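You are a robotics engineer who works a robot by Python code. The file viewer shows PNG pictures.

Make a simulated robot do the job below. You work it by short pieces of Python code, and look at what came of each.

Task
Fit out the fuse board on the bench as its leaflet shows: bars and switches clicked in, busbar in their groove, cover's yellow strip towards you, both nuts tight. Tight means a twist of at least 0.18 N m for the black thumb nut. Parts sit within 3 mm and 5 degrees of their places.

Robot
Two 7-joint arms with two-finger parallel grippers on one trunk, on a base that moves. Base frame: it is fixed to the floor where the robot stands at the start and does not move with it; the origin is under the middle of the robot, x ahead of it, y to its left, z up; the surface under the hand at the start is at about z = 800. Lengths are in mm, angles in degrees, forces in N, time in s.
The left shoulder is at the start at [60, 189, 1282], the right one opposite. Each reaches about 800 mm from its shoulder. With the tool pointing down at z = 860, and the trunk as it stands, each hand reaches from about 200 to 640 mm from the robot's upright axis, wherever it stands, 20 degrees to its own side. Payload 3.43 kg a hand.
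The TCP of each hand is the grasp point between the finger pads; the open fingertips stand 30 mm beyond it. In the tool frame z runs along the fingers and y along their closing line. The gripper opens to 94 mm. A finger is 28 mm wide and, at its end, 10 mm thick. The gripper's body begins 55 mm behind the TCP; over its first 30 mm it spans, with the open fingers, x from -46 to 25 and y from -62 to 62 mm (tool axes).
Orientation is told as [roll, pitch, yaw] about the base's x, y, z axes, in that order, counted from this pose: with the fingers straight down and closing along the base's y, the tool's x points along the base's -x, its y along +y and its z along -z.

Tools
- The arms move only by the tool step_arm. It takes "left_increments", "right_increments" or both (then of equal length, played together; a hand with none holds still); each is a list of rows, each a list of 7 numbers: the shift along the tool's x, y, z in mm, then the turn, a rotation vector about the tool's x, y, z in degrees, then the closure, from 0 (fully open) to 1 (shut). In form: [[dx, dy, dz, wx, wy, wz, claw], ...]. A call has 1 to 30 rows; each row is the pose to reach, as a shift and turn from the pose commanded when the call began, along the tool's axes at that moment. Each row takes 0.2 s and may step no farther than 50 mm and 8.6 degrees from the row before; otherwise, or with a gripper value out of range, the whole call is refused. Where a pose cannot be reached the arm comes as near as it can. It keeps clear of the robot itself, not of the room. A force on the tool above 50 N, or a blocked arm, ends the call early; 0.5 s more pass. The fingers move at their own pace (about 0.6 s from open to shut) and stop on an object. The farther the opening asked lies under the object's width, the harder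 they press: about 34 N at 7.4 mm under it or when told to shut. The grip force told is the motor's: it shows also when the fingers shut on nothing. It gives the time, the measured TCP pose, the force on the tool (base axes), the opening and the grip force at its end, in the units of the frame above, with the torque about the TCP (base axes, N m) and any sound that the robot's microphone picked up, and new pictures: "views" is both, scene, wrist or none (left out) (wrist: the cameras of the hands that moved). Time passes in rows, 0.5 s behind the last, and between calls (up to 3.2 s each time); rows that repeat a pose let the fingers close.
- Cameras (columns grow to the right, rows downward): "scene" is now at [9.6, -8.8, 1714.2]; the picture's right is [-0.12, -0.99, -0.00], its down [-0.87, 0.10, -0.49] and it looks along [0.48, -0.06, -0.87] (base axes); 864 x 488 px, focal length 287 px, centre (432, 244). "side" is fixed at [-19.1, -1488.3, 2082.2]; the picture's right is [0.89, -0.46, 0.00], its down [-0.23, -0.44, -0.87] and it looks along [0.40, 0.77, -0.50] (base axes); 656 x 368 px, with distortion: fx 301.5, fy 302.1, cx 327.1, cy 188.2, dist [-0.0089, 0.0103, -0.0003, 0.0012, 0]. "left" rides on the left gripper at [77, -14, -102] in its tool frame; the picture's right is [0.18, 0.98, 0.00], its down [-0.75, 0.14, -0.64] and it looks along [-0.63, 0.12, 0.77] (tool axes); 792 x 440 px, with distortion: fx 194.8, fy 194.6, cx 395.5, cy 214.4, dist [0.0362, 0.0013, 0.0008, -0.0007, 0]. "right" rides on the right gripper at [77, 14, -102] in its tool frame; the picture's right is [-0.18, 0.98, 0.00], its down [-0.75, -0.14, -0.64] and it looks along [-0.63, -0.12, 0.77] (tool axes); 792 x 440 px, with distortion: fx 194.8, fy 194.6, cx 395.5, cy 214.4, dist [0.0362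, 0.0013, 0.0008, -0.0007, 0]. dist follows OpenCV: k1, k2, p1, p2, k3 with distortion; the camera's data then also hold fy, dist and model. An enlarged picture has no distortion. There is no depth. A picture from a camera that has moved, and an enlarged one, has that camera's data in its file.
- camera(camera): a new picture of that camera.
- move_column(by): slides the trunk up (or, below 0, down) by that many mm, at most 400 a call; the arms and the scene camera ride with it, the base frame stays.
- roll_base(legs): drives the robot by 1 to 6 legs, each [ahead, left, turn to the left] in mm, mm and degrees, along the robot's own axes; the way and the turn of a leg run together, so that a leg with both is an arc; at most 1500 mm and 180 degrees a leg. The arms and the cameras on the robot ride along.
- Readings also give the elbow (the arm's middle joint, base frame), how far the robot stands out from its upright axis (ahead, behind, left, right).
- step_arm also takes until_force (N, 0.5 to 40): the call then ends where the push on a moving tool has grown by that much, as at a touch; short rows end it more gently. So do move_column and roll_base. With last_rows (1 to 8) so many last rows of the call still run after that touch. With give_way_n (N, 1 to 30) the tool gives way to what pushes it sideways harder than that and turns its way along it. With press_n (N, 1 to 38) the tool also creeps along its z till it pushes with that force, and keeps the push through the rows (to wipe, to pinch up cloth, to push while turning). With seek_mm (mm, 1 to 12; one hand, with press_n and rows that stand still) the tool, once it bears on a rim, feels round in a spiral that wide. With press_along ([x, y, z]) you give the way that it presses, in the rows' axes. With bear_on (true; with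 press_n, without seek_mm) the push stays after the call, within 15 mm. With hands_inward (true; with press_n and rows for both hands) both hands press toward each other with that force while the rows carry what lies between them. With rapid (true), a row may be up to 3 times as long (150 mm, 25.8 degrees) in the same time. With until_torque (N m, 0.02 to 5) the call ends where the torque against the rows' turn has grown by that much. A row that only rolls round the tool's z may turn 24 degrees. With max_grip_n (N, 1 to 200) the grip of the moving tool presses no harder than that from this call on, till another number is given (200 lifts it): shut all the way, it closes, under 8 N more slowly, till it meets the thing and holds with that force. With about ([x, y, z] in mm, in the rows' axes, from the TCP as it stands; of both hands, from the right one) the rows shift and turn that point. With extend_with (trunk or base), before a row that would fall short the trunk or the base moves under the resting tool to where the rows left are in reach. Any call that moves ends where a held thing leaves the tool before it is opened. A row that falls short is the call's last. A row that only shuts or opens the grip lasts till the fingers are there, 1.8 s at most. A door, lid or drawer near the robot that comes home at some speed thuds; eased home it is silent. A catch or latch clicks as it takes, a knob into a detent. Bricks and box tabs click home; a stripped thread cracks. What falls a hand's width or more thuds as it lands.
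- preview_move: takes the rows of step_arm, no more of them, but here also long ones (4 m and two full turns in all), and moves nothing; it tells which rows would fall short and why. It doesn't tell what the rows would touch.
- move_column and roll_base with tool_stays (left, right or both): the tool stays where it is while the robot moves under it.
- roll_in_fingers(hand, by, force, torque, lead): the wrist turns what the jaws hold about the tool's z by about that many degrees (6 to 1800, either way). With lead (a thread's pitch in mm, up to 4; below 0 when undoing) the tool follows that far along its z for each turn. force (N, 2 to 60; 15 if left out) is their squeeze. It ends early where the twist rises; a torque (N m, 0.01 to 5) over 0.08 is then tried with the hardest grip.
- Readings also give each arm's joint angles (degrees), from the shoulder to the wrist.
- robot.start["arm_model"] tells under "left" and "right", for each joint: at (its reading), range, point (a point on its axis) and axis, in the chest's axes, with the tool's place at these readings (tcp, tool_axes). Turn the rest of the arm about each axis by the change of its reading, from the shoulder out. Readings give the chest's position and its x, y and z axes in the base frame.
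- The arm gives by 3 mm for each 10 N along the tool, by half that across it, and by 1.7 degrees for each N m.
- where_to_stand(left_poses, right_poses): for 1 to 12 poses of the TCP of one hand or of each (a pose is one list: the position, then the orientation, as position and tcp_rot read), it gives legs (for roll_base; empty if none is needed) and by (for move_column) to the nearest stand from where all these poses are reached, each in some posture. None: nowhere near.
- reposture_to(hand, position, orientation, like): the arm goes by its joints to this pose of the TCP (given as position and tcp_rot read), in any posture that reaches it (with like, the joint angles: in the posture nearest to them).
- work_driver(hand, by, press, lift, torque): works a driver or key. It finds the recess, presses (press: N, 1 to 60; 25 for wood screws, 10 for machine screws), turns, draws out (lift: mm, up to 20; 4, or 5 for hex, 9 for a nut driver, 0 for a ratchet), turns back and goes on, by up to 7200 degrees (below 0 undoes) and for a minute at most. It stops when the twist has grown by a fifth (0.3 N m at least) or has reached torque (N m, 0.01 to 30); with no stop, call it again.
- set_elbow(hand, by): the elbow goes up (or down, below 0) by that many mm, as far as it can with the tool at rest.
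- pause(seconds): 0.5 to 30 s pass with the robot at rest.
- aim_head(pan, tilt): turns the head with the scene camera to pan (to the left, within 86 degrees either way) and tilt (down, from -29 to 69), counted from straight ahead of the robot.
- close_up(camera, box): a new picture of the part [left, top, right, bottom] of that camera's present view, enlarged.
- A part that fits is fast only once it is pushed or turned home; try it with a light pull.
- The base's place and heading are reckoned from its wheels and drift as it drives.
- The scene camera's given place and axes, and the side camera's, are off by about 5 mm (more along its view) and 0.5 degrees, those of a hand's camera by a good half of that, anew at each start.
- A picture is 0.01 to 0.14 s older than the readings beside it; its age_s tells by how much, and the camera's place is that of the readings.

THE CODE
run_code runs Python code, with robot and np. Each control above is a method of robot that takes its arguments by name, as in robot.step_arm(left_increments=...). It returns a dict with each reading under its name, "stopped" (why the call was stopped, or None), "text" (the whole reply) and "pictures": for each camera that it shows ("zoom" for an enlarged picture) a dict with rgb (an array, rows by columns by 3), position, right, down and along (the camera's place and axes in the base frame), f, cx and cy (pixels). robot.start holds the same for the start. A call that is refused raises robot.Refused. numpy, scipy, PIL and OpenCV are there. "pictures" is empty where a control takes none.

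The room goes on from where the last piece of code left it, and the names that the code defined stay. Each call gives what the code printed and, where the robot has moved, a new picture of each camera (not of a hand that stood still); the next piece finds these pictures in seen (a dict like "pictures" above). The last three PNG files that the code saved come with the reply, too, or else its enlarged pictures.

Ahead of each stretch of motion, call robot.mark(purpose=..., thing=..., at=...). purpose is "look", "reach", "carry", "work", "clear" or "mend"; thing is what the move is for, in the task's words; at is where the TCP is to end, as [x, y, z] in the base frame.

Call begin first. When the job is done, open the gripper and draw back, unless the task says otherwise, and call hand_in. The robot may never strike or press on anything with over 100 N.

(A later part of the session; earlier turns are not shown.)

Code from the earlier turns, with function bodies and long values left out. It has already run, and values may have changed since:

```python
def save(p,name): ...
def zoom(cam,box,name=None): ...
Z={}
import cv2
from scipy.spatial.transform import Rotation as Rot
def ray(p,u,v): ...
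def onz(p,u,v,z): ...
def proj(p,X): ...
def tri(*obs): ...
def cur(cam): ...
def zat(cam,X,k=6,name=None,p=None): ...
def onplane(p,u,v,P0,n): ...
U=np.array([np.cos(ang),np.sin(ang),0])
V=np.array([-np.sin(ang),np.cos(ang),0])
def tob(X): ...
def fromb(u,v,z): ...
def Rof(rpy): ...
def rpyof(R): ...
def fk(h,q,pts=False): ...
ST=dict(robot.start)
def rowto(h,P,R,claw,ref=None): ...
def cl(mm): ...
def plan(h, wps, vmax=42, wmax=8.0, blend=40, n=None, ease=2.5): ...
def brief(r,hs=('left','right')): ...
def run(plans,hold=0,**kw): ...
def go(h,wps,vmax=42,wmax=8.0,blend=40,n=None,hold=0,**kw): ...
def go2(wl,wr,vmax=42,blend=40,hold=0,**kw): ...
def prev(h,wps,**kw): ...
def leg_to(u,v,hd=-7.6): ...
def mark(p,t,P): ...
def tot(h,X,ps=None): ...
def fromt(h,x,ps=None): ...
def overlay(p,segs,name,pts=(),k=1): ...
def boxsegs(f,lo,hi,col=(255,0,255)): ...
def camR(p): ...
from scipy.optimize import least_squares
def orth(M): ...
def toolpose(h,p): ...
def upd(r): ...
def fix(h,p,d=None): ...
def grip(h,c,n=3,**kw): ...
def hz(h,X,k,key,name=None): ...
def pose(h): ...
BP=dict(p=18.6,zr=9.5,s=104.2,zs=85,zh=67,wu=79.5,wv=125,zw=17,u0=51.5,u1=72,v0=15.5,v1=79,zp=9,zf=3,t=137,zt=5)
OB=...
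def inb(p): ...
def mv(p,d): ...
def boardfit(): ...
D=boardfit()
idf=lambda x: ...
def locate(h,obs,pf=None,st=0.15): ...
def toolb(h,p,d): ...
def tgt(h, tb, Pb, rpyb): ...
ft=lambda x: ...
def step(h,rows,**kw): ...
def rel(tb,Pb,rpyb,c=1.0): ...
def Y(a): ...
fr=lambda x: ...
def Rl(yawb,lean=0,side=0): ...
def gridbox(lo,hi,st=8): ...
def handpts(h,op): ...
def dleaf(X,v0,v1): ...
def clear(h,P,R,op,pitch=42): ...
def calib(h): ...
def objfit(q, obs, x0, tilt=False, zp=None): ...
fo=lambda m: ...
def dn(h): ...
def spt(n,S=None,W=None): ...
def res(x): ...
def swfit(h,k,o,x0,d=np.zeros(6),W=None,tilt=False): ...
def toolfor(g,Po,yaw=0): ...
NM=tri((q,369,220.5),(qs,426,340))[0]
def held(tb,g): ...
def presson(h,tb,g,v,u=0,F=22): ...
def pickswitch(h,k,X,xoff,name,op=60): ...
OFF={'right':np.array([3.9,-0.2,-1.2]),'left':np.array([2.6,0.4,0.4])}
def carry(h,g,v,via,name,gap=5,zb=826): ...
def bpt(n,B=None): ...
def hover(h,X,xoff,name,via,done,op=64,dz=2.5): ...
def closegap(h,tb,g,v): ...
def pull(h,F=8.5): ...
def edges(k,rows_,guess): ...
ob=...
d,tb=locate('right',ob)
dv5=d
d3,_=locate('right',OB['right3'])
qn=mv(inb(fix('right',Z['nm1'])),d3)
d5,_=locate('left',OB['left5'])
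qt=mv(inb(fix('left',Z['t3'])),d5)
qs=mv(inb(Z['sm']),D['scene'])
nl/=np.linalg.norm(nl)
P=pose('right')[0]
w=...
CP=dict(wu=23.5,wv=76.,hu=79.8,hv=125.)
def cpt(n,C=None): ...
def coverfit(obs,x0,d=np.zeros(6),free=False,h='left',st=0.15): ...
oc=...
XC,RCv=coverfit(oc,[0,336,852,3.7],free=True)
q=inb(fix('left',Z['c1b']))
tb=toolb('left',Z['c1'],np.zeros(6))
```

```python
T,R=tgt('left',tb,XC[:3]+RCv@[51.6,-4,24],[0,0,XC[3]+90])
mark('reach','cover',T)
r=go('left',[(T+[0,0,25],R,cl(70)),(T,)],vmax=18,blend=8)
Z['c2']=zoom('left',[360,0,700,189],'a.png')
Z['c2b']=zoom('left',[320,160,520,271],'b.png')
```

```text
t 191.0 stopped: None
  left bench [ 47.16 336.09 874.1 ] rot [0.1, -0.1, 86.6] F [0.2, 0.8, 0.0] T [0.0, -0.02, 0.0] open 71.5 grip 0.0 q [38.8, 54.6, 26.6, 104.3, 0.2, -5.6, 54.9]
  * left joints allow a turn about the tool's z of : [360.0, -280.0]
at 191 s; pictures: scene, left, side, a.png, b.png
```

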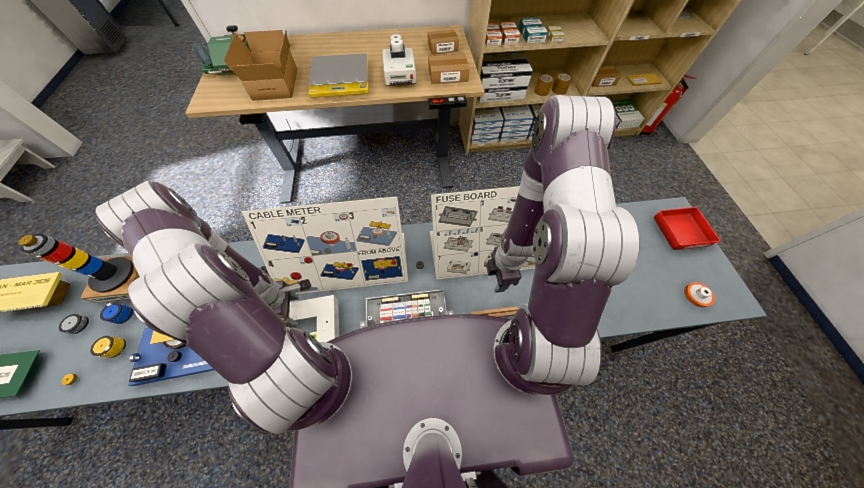

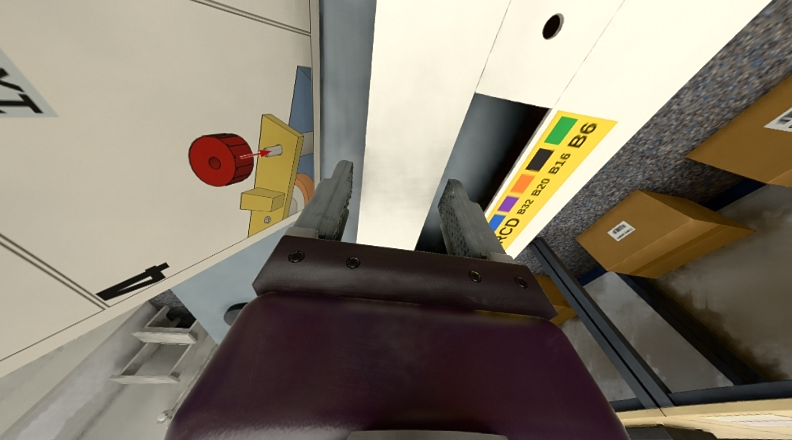

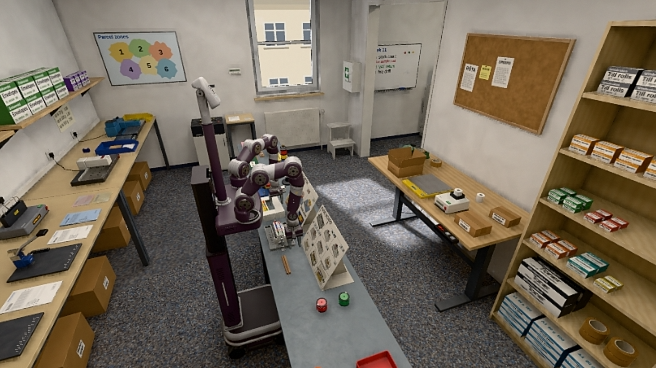

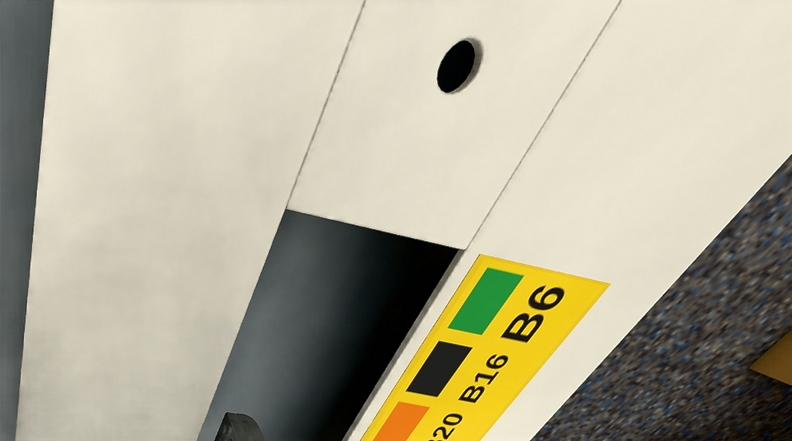

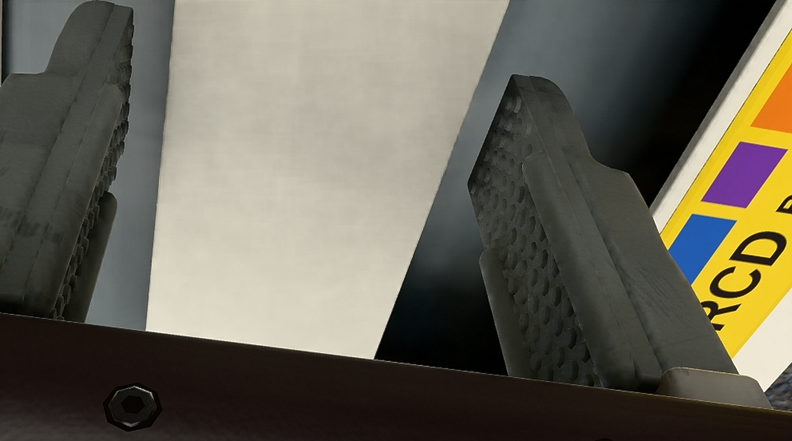

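```python
q=inb(fix('left',Z['c1']))
KP={n:(onplane(q,u,v,XC[:3],RCv[:,2])-XC[:3])@RCv for n,(u,v) in dict(k1=(403,269),k2=(510,292),k3=(412,280),k4=(440,286),k5=(388,329),k6=(416,335)).items()};print(KP)
CP['hu']=79.9
def coverfit(obs,lines,x0,d=np.zeros(6),h='left',st=0.15):
    def tf(x): return Rot.from_euler('xyz',[x[4],x[5],x[3]],degrees=True).as_matrix()
    def res(x):
        R=[x[4]/st,x[5]/st];M=tf(x)
        for k,o in obs:
            q=mv(inb(fix(h,Z[k])),d)
            for n,uv in o.items(): R+=list(proj(q,x[:3]+M@(KP[n] if n[0]=='k' else cpt(n)))-uv)
        for k,uu,pts in lines:
            q=mv(inb(fix(h,Z[k])),d);a,b=proj(q,x[:3]+M@[uu,-80,0]),proj(q,x[:3]+M@[uu,40,0]);e=(b-a)/np.linalg.norm(b-a)
            for p in pts: R.append((p[0]-a[0])*e[1]-(p[1]-a[1])*e[0])
        return np.array(R)
    s=least_squares(res,np.r_[x0[:4],0,0],loss='soft_l1');print('cover',s.x,'rms',np.sqrt(np.mean(s.fun[2:]**2)).round(2),'sd',np.sqrt(np.diag(np.linalg.pinv(s.jac.T@s.jac))))
    tb=toolb(h,Z[obs[0][0]],d);g=((s.x[:3]-tb[0])@tb[1],tb[1].T@tf(s.x));print('fingertip centre in cover',(tb[0]+tb[1]@[0,0,30]-s.x[:3])@tf(s.x))
    return s.x,g
x,gC=coverfit([('c2',dict(hR=(460,66.5),wRR=(286,209),wFR=(466,251),k1=(481,254),k2=(611,284),k3=(487,267),k4=(525,275),k5=(447,328),k6=(483,336)))],[('c2',79.9,[(54,0),(16,440)]),('c2',-79.8,[(791,154),(531,440)]),('c2b',79.9,[(174,0),(146,330)]),('c2b',23.27,[(510,0),(374,358)])],XC)
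tb=toolb('left',Z['c2'],np.zeros(6));dep=x[2]-(tb[0][2]-30);print('depth',dep)
dz=float(np.clip(6.3-dep,0,3))
if 3<dep<9:
    r=step('left',[[0,0,dz,0,0,0,cl(64)],[0,0,dz,0,0,0,1],[0,0,dz,0,0,0,1]])
    Z['c3']=zoom('left',[360,0,700,189],'a.png')
    if 53<ST['left_opening']<59:
        mark('carry','cover',fromb(49,-4,902))
        r=step('left',[[0,0,-z,0,0,0,1] for z in (2,6,12,18)])
        Z['c4']=zoom('left',[360,0,700,189],'b.png')
        Z['c4b']=zoom('left',[320,160,520,271],'c.png')
```

```text
{'k1': array([-26.96, -75.04,   0.  ]), 'k2': array([-64.38, -75.02,  -0.  ]), 'k3': array([-31.42, -72.68,   0.  ]), 'k4': array([-41.17, -72.66,  -0.  ]), 'k5': array([-31.47, -57.66,   0.  ]), 'k6': array([-41.77, -57.54,   0.  ])}
cover [ -3.96 337.34 850.33   4.2    0.05  -0.01] rms 0.92 sd [0.11 0.08 0.26 0.08 0.14 0.12]
tool in board [ 47.81 335.7  874.28] [ 0.08 -0.05 94.15]
fingertip centre in cover [51.47 -5.41 -6.05]
tool in board [ 47.81 335.7  874.28] [ 0.08 -0.05 94.15]
depth 6.044193381699529
t 192.2 stopped: None
  left bench [ 47.41 336.53 874.2 ] rot [0.1, -0.1, 86.7] F [0.0, -0.4, -0.7] T [-0.11, 0.07, 0.03] open 56.5 grip 33.5 q [38.8, 54.5, 26.6, 104.3, 0.3, -5.5, 54.9]
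  * left_mean force : [-0.37, 0.08, 0.97]
  * right_mean force : [-0.03, 0.11, -0.22]
  * left joints allow a turn about the tool's z of : [360.0, -280.0]
t 193.3 stopped: None
  left bench [ 47.62 336.45 891.3 ] rot [-0.2, 0.0, 86.6] F [-0.3, 0.3, -2.8] T [0.0, -0.1, 0.0] open 56.3 grip 34.4 q [38.8, 51.0, 26.5, 106.9, -0.7, -4.7, 55.8]
  * left joints allow a turn about the tool's z of : [360.0, -280.0]
at 193 s; pictures: scene, left, side, a.png, b.png, c.png
```

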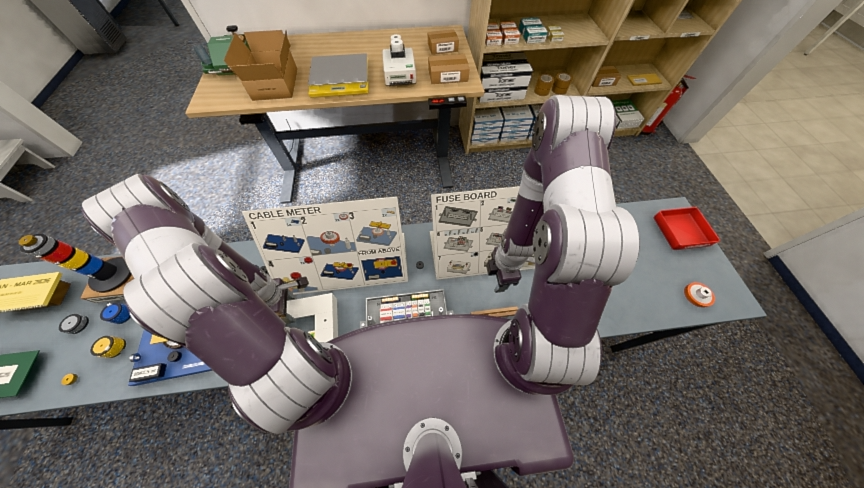

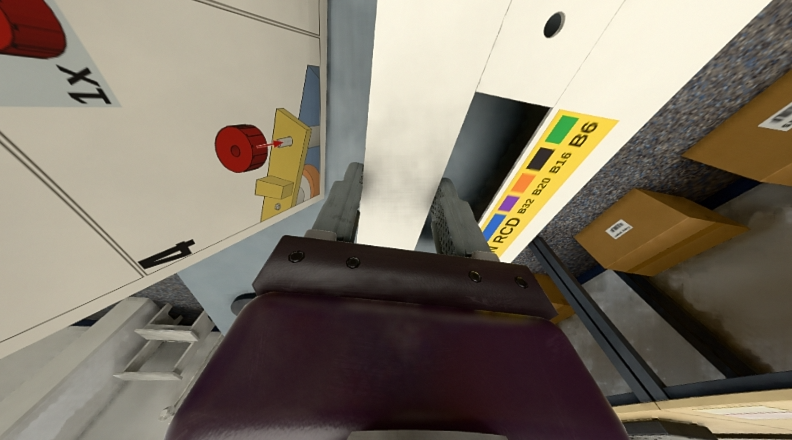

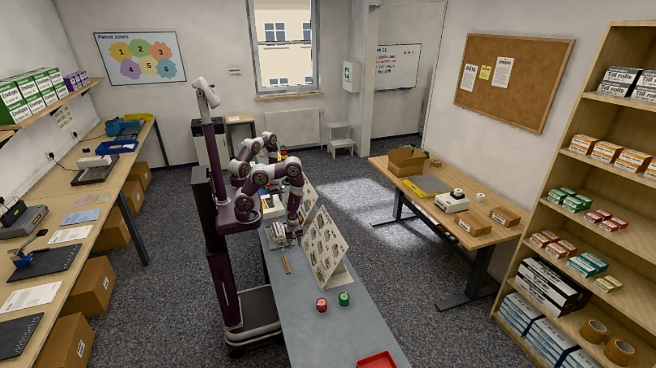

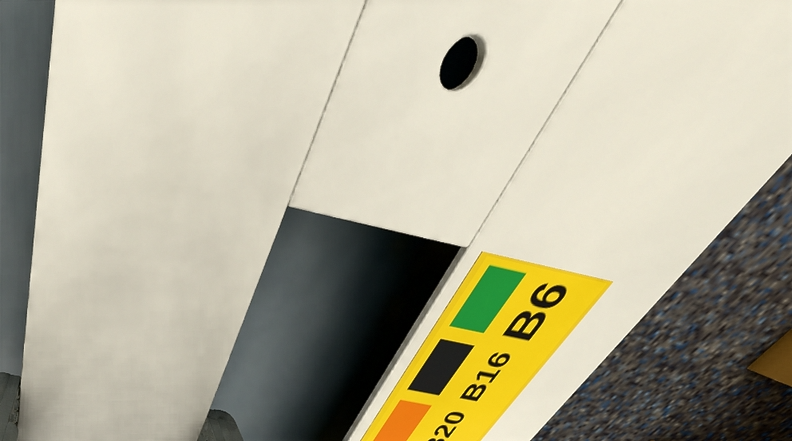

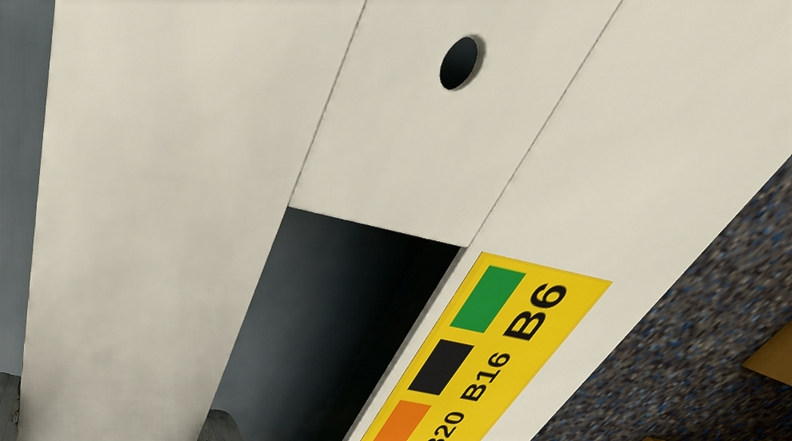

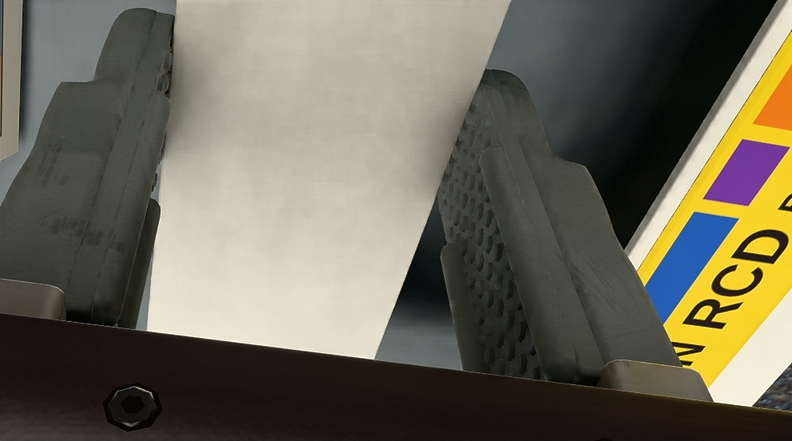

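```python
ocv=lambda k:[(k,dict(hR=(463,62.5),wRR=(288,206),wFR=(468,248),k1=(483,251),k2=(613,282),k3=(489,265),k4=(527,273),k5=(449,326),k6=(485,334)))]
x,gC=coverfit(ocv('c4'),[('c4',79.9,[(56,0),(17,440)]),('c4',-79.8,[(791,154),(531,440)]),('c4b',79.9,[(176,0),(147,330)]),('c4b',23.27,[(511,0),(374,358)])],XC+[0,0,18,0,0,0])
Pb,rb=toolfor(gC,[0,0,897]);print(Pb,rb)
OFF['left']=np.array([2.8,0.2,0.3]);T=fromb(*(Pb-OFF['left']));P=pose('left')[0]
w=[([P[0],P[1],978],),([T[0],T[1],978],[rb[0],rb[1],rb[2]-7.3]),(T,)]
if prev('left',w,blend=18):
    r=go('left',w,vmax=28,blend=18)
    Z['c5']=zoom('left',[360,0,700,189],'a.png')
    Z['c5b']=zoom('left',[390,80,600,197],'b.png')
    Z['c5c']=zoom('left',[390,160,570,260],'c.png')
```

```text
cover [ -5.35 336.07 867.42   4.2    0.02  -0.04] rms 0.9 sd [0.12 0.08 0.25 0.08 0.13 0.13]
tool in board [ 46.55 335.17 891.76] [-0.04  0.03 94.23]
fingertip centre in cover [51.71 -4.72 -5.69]
[ 51.71  -4.69 921.31] [-0.    0.05 90.03]
14 rows: every row is in reach
t 198.4 stopped: None
  left bench [ 50.53  -5.97 919.9 ] rot [0.2, -0.2, 82.9] F [0.5, 0.0, -3.3] T [-0.06, -0.15, 0.01] open 56.3 grip 33.8 q [-33.0, 40.1, 35.3, 108.5, 0.8, -3.8, 122.3]
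  * left joints allow a turn about the tool's z of : [290.0, -50.0]
at 198 s; pictures: scene, left, side, a.png, b.png, c.png
```

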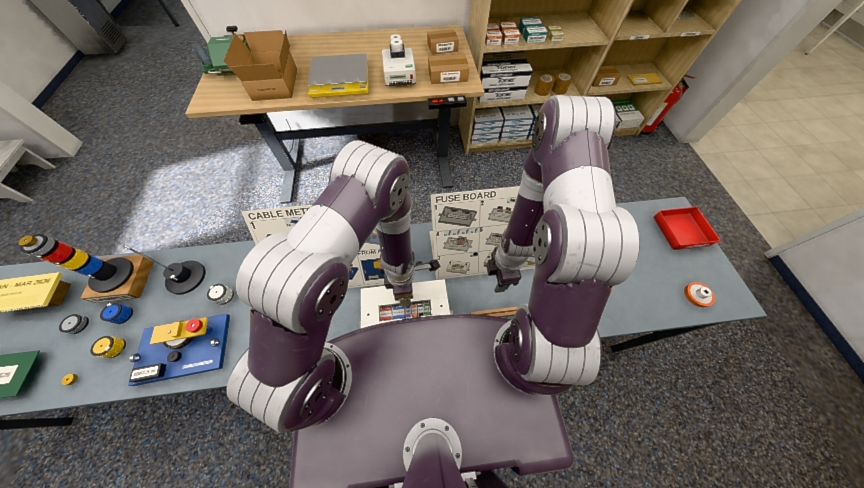

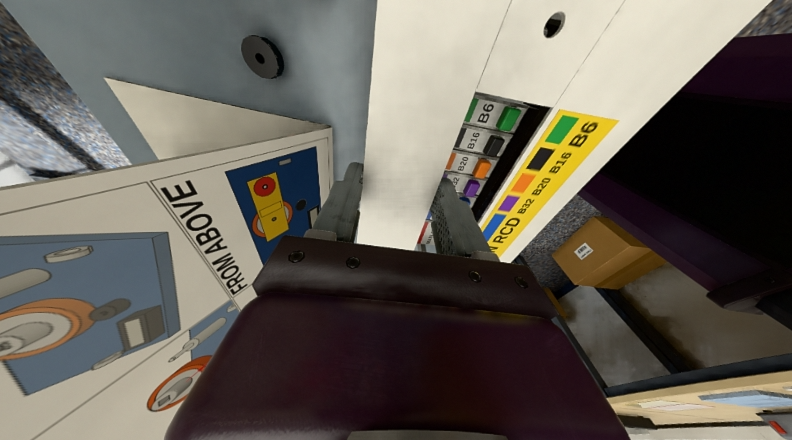

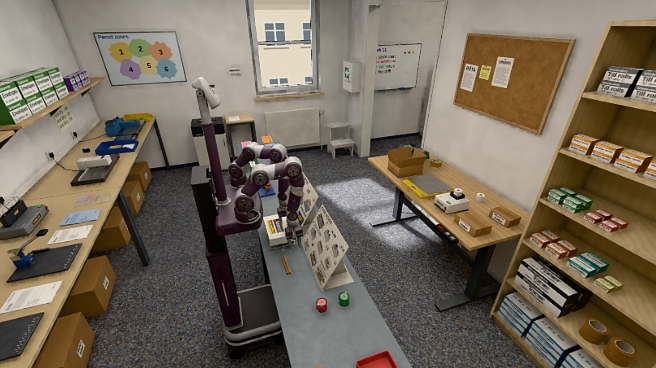

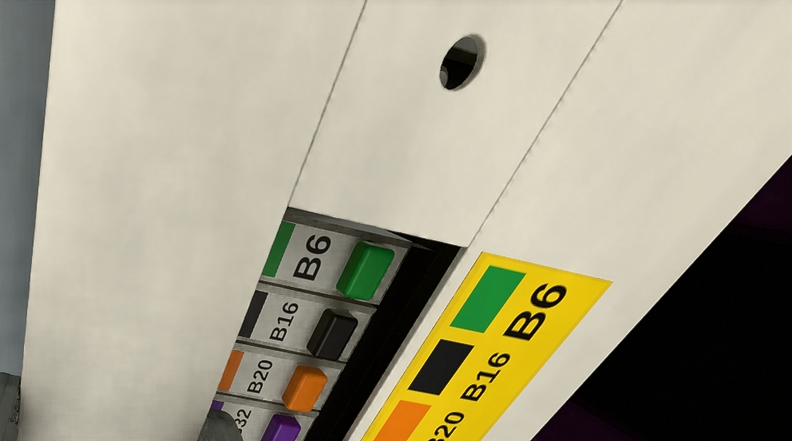

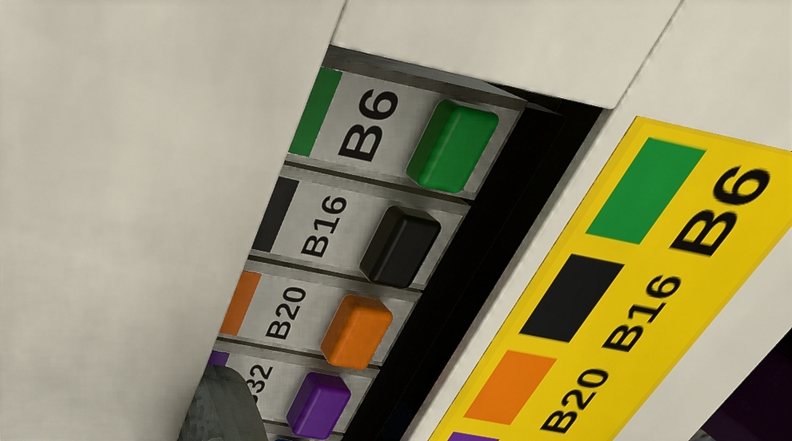

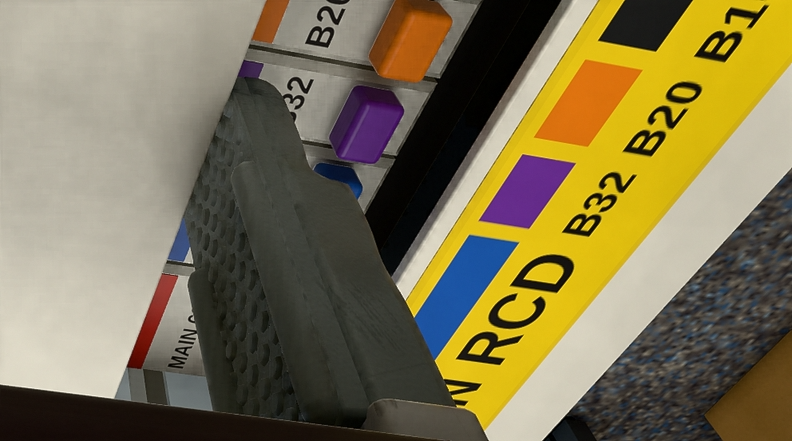

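```python
Z['c5n']=zoom('left',[200,10,420,132],'a.png')
Z['c5s']=zat('scene',fromb(20,0,860),6,'b.png')
bpt1=bpt
XP={'nut':NM,'leafL':np.array([125.8,-11.96,802.92])}
def bpt(n,B=None): return XP[n] if n in XP else bpt1(n,B)
ob=[('c5b',dict(S6nFR=(527,100),S6nFL=(476,198),S5nFR=(473,205),S5nFL=(426,290),S4nFR=(422,296),S4nFL=(384,366),S3nFR=(381,371)))]
d,tb=locate('left',ob);held(tb,gC)
q=mv(inb(fix('left',Z['c5b'])),d);q['rgb']=np.clip((np.asarray(q['rgb'])/255.)**0.6*255,0,255)
overlay(q,[(bpt(f'S{i}nF{s}'),bpt(f'S{i}nR{s}')) for i in range(1,7) for s in 'LR'],'c.png',pts=[bpt(n) for n in ob[0][1]],k=1.6)
print(proj(mv(inb(fix('left',Z['c5n'])),d),[NM,XP['leafL']]),proj(mv(inb(fix('left',Z['c5'])),d),bpt('sR')),proj(mv(inb(fix('left',Z['c5c'])),d),[[12,37.3,871.6],[12,74.1,871.6]]))
```

```text
delta [ 2.79 -0.76 -0.02 -0.01 -0.   -0.93] rms 1.07 max 1.94
tool in board [ 54.06  -7.76 918.99] [ 0.13 -0.13 89.44]
held part at [  2.35  -2.46 894.82] [ 0.18  0.13 -0.6 ]
[[212.21 183.46]
 [467.16 422.99]] [434.09  81.87] [[188.28 267.99]
 [147.21 371.96]]
at 198 s; pictures: a.png, b.png, c.png
```

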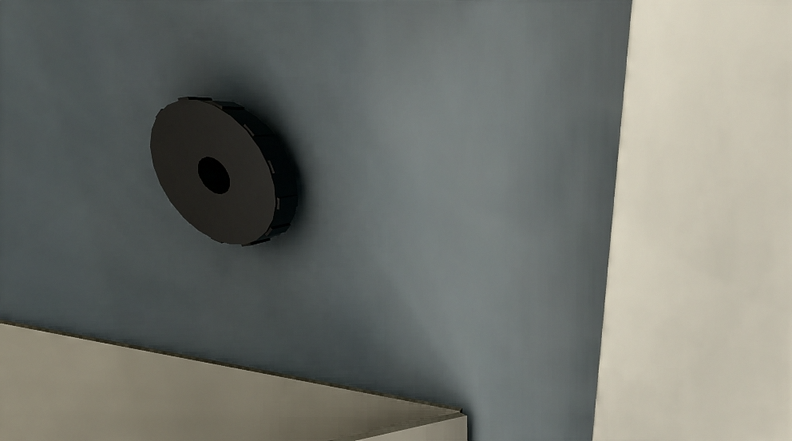

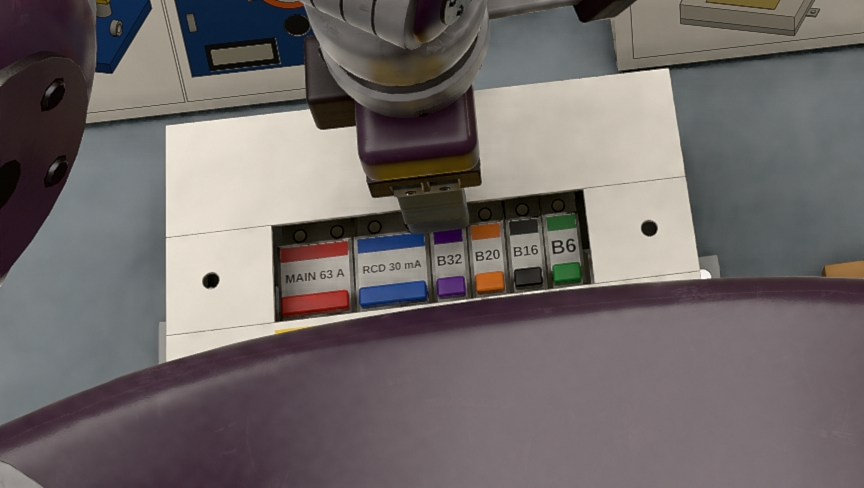

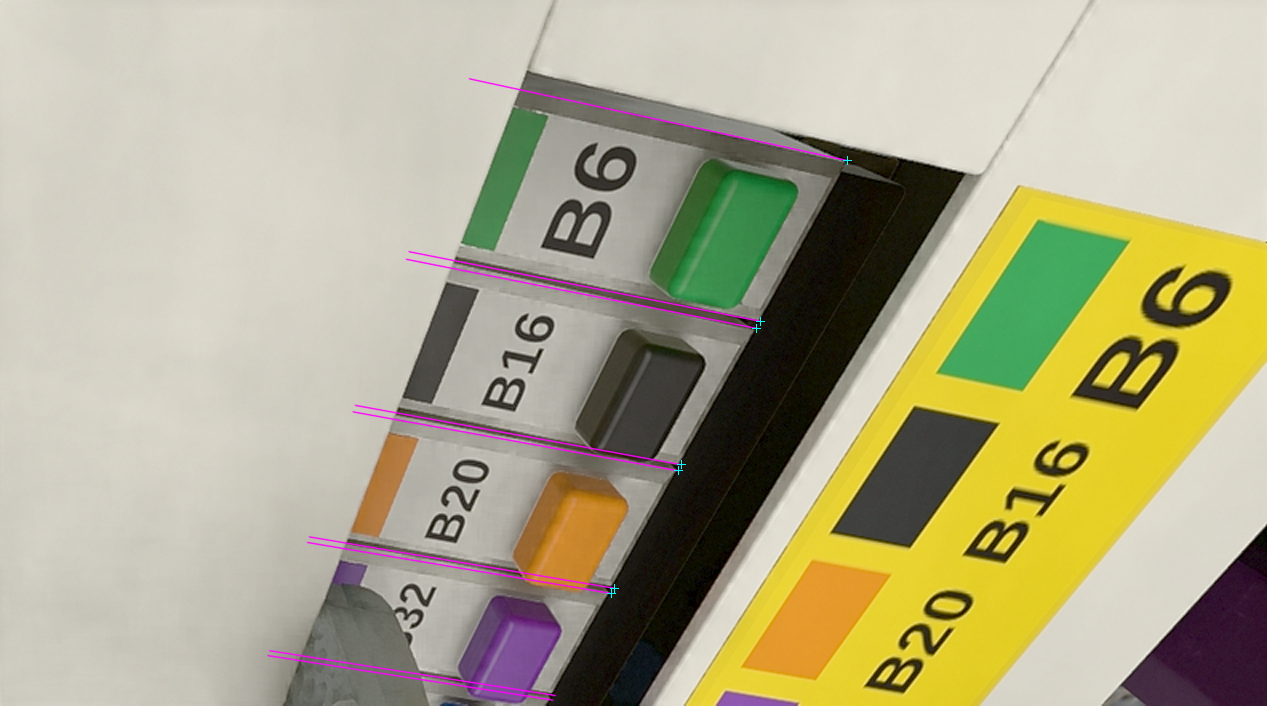

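```python
ob.append(('c5n',dict(nut=(214,175))))
d,tb=locate('left',ob);Pc=held(tb,gC)
def scenefit(k,o):
    s=least_squares(lambda d:np.r_[d[:3]/4,d[3:]/0.3,np.concatenate([(proj(mv(inb(Z[k]),d),bpt(n))-uv)/0.7 for n,uv in o.items()])],np.zeros(6),loss='soft_l1');print(k,s.x,np.abs(s.fun).max());return s.x
ds=scenefit('row',dict(sL=(209,286),sR=(643,234),tL=(175,335),cRL=(192,176),cRR=(658,123),W1=(299,230),W2=(336,225.5),W3=(373,221),W4=(410,217),W5=(447,212.5),W6=(483.5,208),W7=(520.5,204),W8=(557,199.5),B1=(298,187),G6=(555,157.5)))
a=cv2.cvtColor(np.asarray(Z['row']['rgb']).astype(np.uint8),cv2.COLOR_RGB2GRAY)[225:295,350:575].astype(np.float32);b=cv2.cvtColor(np.asarray(Z['c5s']['rgb']).astype(np.uint8),cv2.COLOR_RGB2GRAY).astype(np.float32)
def tshift(a,b,x0,y0):
    m=cv2.matchTemplate(cv2.resize(b,None,fx=4,fy=4,interpolation=cv2.INTER_CUBIC),cv2.resize(a,None,fx=4,fy=4,interpolation=cv2.INTER_CUBIC),cv2.TM_CCOEFF_NORMED);_,mx,_,l=cv2.minMaxLoc(m);return np.array(l)/4-[x0,y0],mx
tm=cv2.cvtColor(np.asarray(Z['row']['rgb']).astype(np.uint8),cv2.COLOR_RGB2GRAY)[238:278,365:570].astype(np.float32)
sh,mx=tshift(tm,b,365,238);print(sh,mx)
qs=mv(inb(Z['row']),ds)
print('holes',onz(qs,*(np.array([211,280.5])-sh),Pc[2]),onz(qs,*(np.array([649.5,228])-sh),Pc[2]))
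print('by hand cam',[tb[0]+tb[1]@(gC[0]+gC[1]@cpt(n)) for n in('hL','hR')])
```

```text
delta [ 3.34 -0.01  0.47 -0.03 -0.04 -0.45] rms 1.16 max 2.97
tool in board [ 54.01  -7.19 919.44] [ 0.09 -0.11 89.91]
held part at [  2.28  -2.32 895.24] [ 0.16  0.1  -0.12]
row [-1.18  1.19 -1.11  0.01  0.05 -0.38] 1.2704047781217949
[1.25 6.25] 0.9316843152046204
holes [  2.44 101.93 895.24] [   2.8  -106.59  895.24]
by hand cam [array([  2.49, 101.87, 895.53]), array([   2.06, -106.51,  894.95])]
at 198 s; pictures: none, as the robot has not moved
```

```python
rows=[rel(tb,*toolfor(gC,[u,v,z])) for u,v,z in ((1,-1,894),(-.1,0,892),(-.1,0,889),(-.1,0,886),(-.1,0,883.5),(-.1,0,881),(-.1,0,879),(-.1,0,877.5),(-.1,0,876),(-.1,0,875))]
r=step('left',rows,until_force=4)
print(tob(pose('left')[0])+d[:3])
Z['c6']=zoom('left',[360,0,700,189],'a.png')
Z['c6s']=zat('scene',fromb(20,0,860),6,'b.png')
Z['c6d']=zat('side',fromb(-10,-40,850),9,'c.png')
```

```text
t 200.4 stopped: stopped in row 8 (left hand): the force on the tool changed by as much as was asked; the commanded pose now lies on the row's line, as far along as the tool got
  left bench [ 48.57  -2.6  908.5 ] rot [0.2, -0.2, 83.0] F [0.6, -0.3, -1.3] T [0.0, -0.1, 0.06] open 56.3 grip 34.1 q [-32.6, 42.1, 36.3, 107.3, 0.6, -5.6, 122.3]
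  * left joints allow a turn about the tool's z of : [360.0, -210.0]
  * stopped in row 8 (left hand) : the force on the tool changed by as much as was asked; the commanded pose now lies on the row's line, as far along as the tool got
[ 51.46  -2.54 908.79]
at 200 s; pictures: scene, left, side, a.png, b.png, c.png
```

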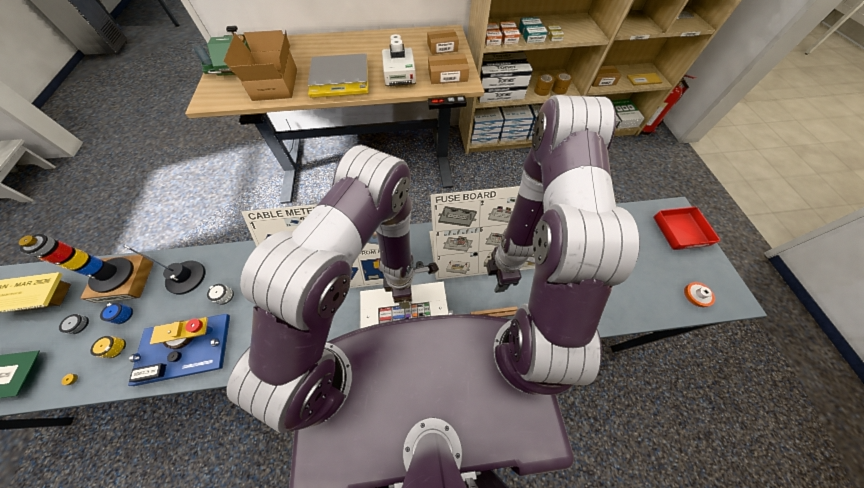

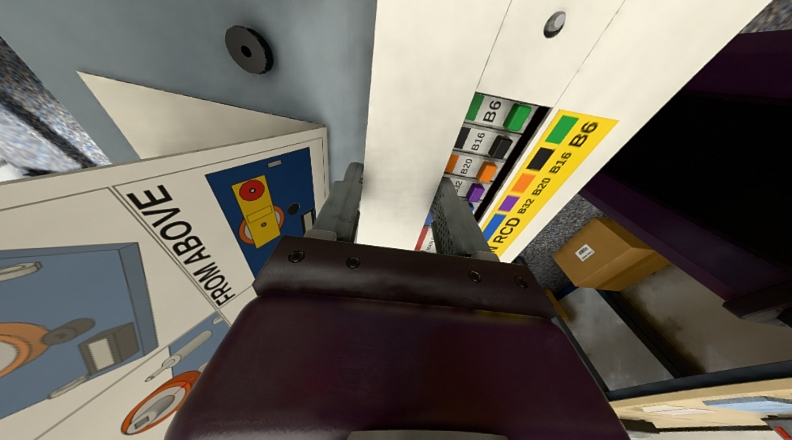

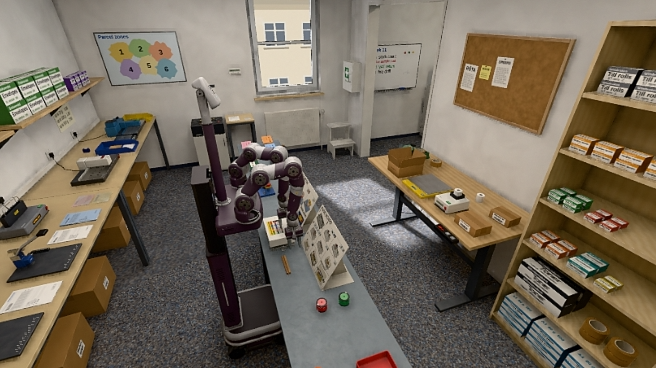

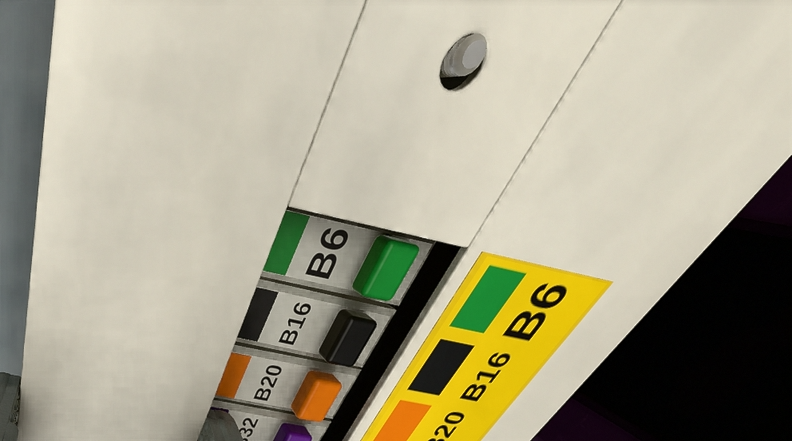

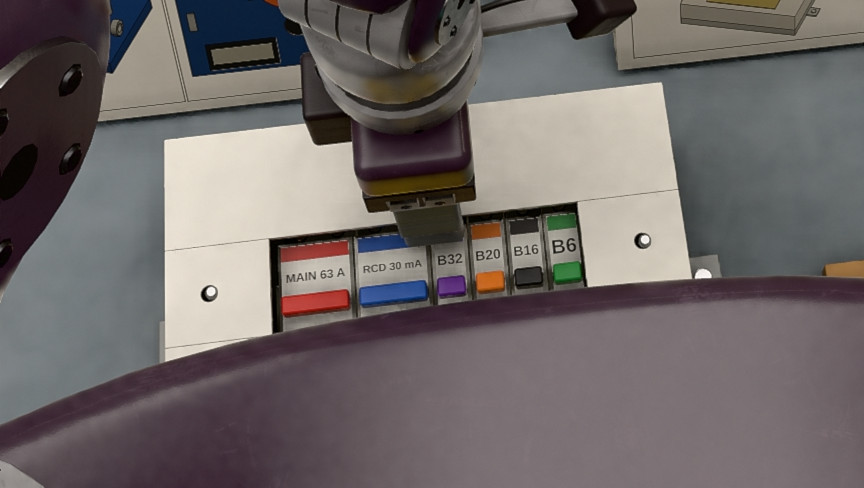

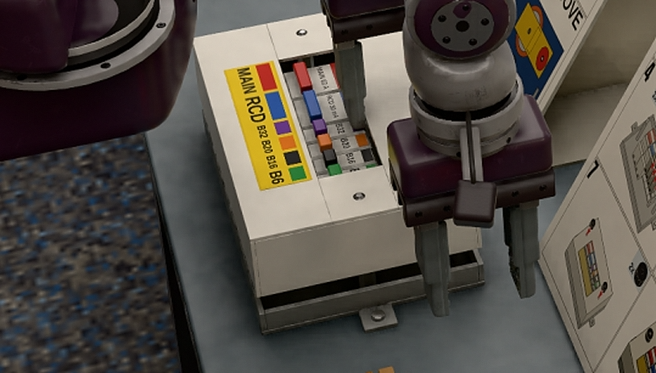

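```python
q=fix('left',Z['c6']);ps=toolpose('left',Z['c6']);Pc=ps[0]+ps[1]@gC[0];Rc=ps[1]@gC[1]
e=(onplane(q,473,52,Pc+[0,0,0.3],Rc[:,2])-onplane(q,463,62.5,Pc,Rc[:,2]))@Rc;print('stud in hole',e)
print(onz(qs,*(np.array([209,293])-sh),884.5),onz(qs,*(np.array([642.5,240.5])-sh),884.5))
R=pose('left')[1];dv=-1.2*V-0.4*U
rows=[[*(R.T@(dv*a+[0,0,z])),0,0,0,1] for a,z in ((.7,.4),(1,0),(1,-1.5),(1,-3),(1,-4.5),(1,-6),(1,-7),(1,-8),(1,-9))]
r=step('left',rows,until_force=5)
print(tob(pose('left')[0])+d[:3])
Z['c7']=zoom('left',[360,0,700,189],'a.png')
Z['c7s']=zat('scene',fromb(20,0,860),6,'b.png')
Z['c7d']=zat('side',fromb(-10,-40,850),9,'c.png')
```

```text
stud in hole [-0.74 -1.65  0.3 ]
[ -0.26 104.97 884.5 ] [   0.3  -103.16  884.5 ]
t 201.9 stopped: stopped in row 5 (left hand): the force on the tool changed by as much as was asked; the commanded pose now lies on the row's line, as far along as the tool got
  left bench [ 48.5   -2.81 905.7 ] rot [0.2, -0.2, 82.9] F [-0.3, 0.7, -1.9] T [0.0, -0.08, -0.02] open 56.3 grip 34.1 q [-32.9, 42.4, 36.3, 107.0, 0.9, -5.6, 122.2]
  * left joints allow a turn about the tool's z of : [360.0, -210.0]
  * stopped in row 5 (left hand) : the force on the tool changed by as much as was asked; the commanded pose now lies on the row's line, as far along as the tool got
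[ 50.93  -3.96 905.47]
at 202 s; pictures: scene, side, a.png, b.png, c.png
```

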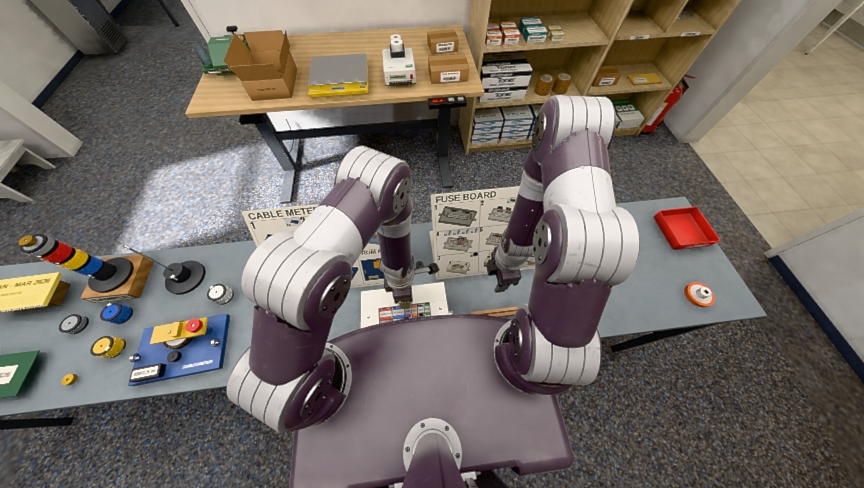

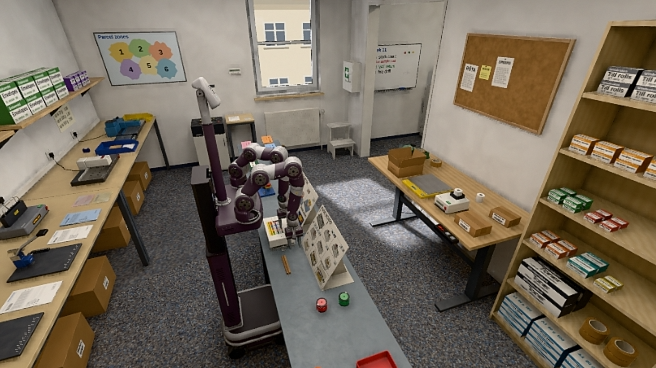

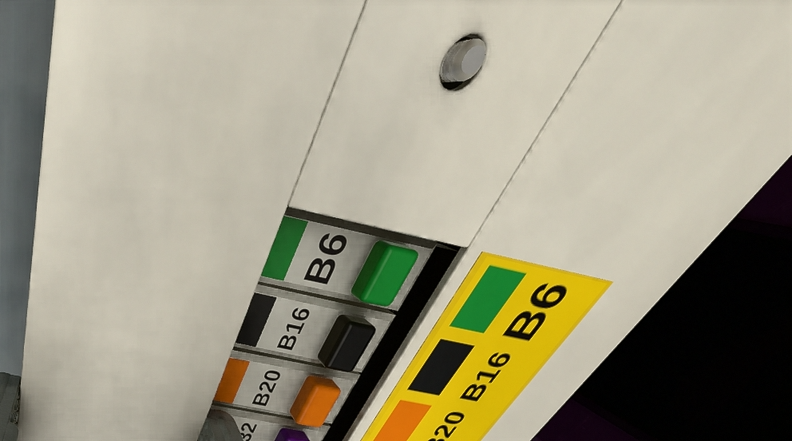

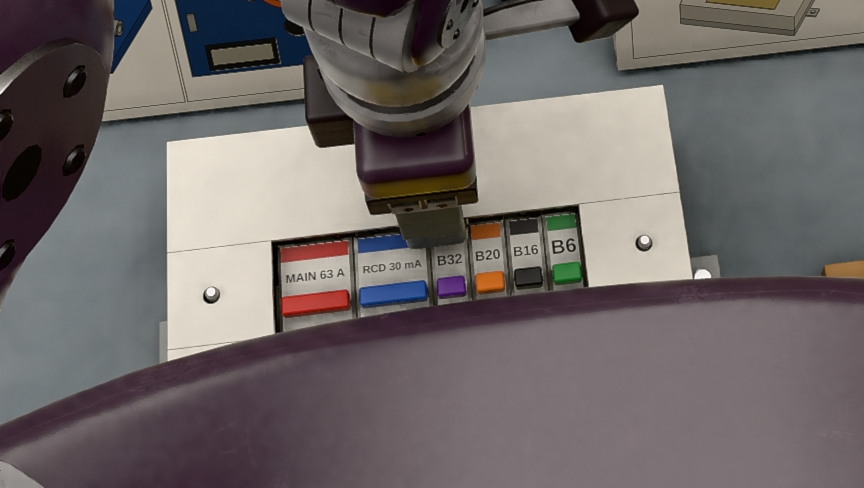

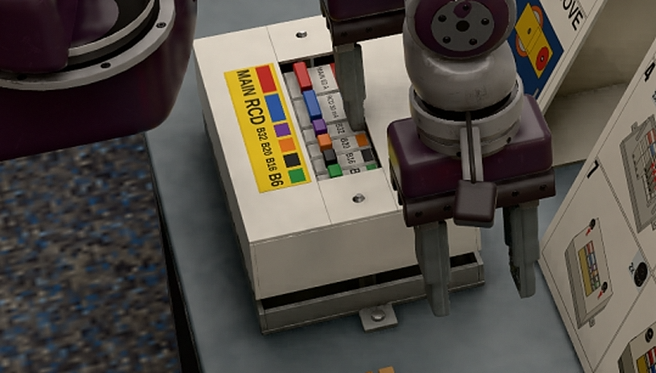

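```python
Z['c7b']=zoom('left',[390,80,600,197],'a.png')
Z['c7n']=zoom('left',[200,10,420,132],'b.png')
Z['c7e']=zat('side',fromb(10,-10,875),22,'c.png')
```

```text
at 202 s; pictures: a.png, b.png, c.png
```

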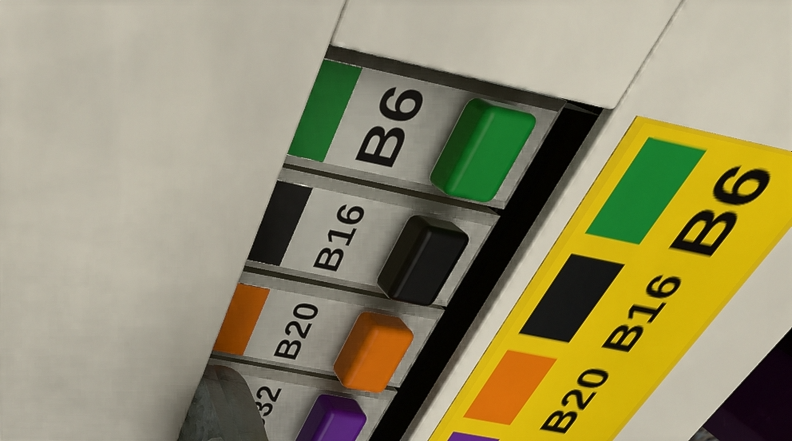

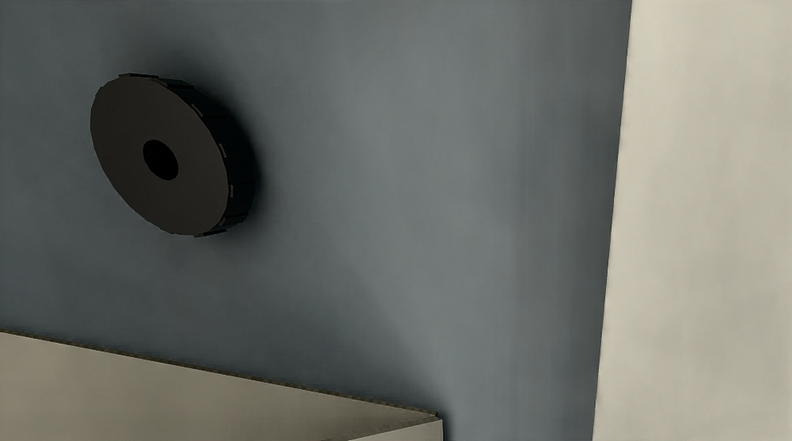

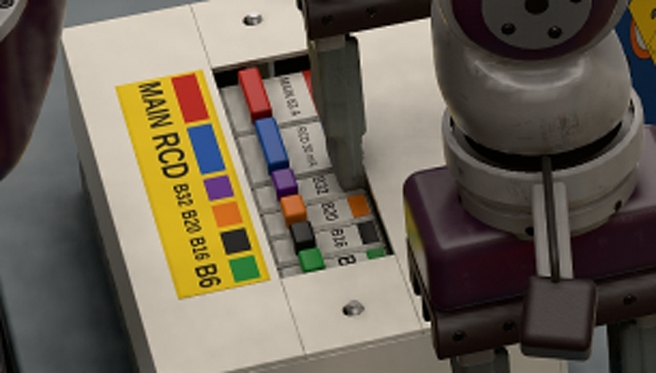

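```python
d5_=d
d,tb=locate('left',[('c7b',dict(S6nFR=(567,101),S6nFL=(504,208),S5nFR=(500,215),S5nFL=(448,308),S4nFR=(444,314),S4nFL=(401,387),S3nFR=(398,392))),('c7n',dict(nut=(160.5,160)))]);Pc=held(tb,gC)
q7=mv(inb(fix('left',Z['c7b'])),d);qv=mv(inb(fix('right',Z['v5'])),dv5)
print('stripe corners',tri((q7,362,68),(qv,487,279)),tri((q7,323,162),(qv,488,224)),tri((q7,269,288),(qv,493,114)),tri((q7,242,356),(qv,495,29)))
print('stud top',onplane(mv(inb(fix('left',Z['c7'])),d),474,56,[0,0,0],np.array([1.,0,0])))
qd=mv(inb(Z['c7d']),D['side']);print([onplane(qd,u,v,[0,-125,0],np.array([0,1.,0])) for u,v in[(250,242),(257,300),(260,312),(263,334)]])
```

```text
delta [ 3.71  0.02  1.05 -0.02  0.   -0.56] rms 1.07 max 2.84
tool in board [ 51.16  -4.94 905.31] [ 0.19 -0.23 89.96]
held part at [ -0.63  -0.06 881.2 ] [ 0.28  0.19 -0.07]
stripe corners (array([ 13.57, -72.45, 873.59]), [0.05505707104653113, 0.055057071046619485]) (array([ 13.42, -58.29, 873.31]), [0.03058060830710467, 0.030580608307078365]) (array([ 13.66, -35.32, 873.05]), [0.09483981599110777, 0.09483981599111148]) (array([ 13.46, -20.93, 873.28]), [0.0031007867220603225, 0.0031007867220414283])
stud top [  -0.   -104.79  884.74]
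[array([ -80.4 , -125.  ,  881.83]), array([ -80.48, -125.  ,  830.28]), array([ -79.44, -125.  ,  819.13]), array([ -79.23, -125.  ,  799.02])]
at 202 s; pictures: none, as the robot has not moved
```

```python
mark('clear','cover',fromb(48,-4,945))
r=step('left',[[0,-0.5,0,0,0,0,1],[0,-0.5,-0.5,0,0,0,cl(64)],[0,-0.5,-0.5,0,0,0,cl(64)],[0,-0.5,-3,0,0,0,cl(64)],[0,-0.5,-14,0,0,0,cl(64)],[0,-0.5,-32,0,0,0,cl(64)]])
Z['c8']=zoom('left',[360,0,700,260],'a.png')
Z['c8s']=zat('scene',fromb(20,0,860),6,'b.png')
Z['c8d']=zat('side',fromb(-10,-40,850),9,'c.png')
```

```text
t 202.9 stopped: stopped in row 2 (left hand): the force on the tool passed its limit at 65 N (the readings are from after the stop); the commanded pose is now the measured one
  left bench [ 48.35  -2.43 906.2 ] rot [0.3, 0.1, 82.9] F [-0.2, -0.2, -0.2] T [0.02, -0.01, 0.01] open 64.1 grip 0.1 q [-32.6, 42.4, 36.3, 106.9, -2.6, -5.5, 125.4]
  * left joints allow a turn about the tool's z of : [360.0, -40.0]
  * stops so far : 1, the hardest at 65 N
  * stopped in row 2 (left hand) : the force on the tool passed its limit at 65 N (the readings are from after the stop); the commanded pose is now the measured one
at 203 s; hardest force stop 65 N; pictures: scene, left, side, a.png, b.png, c.png
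```

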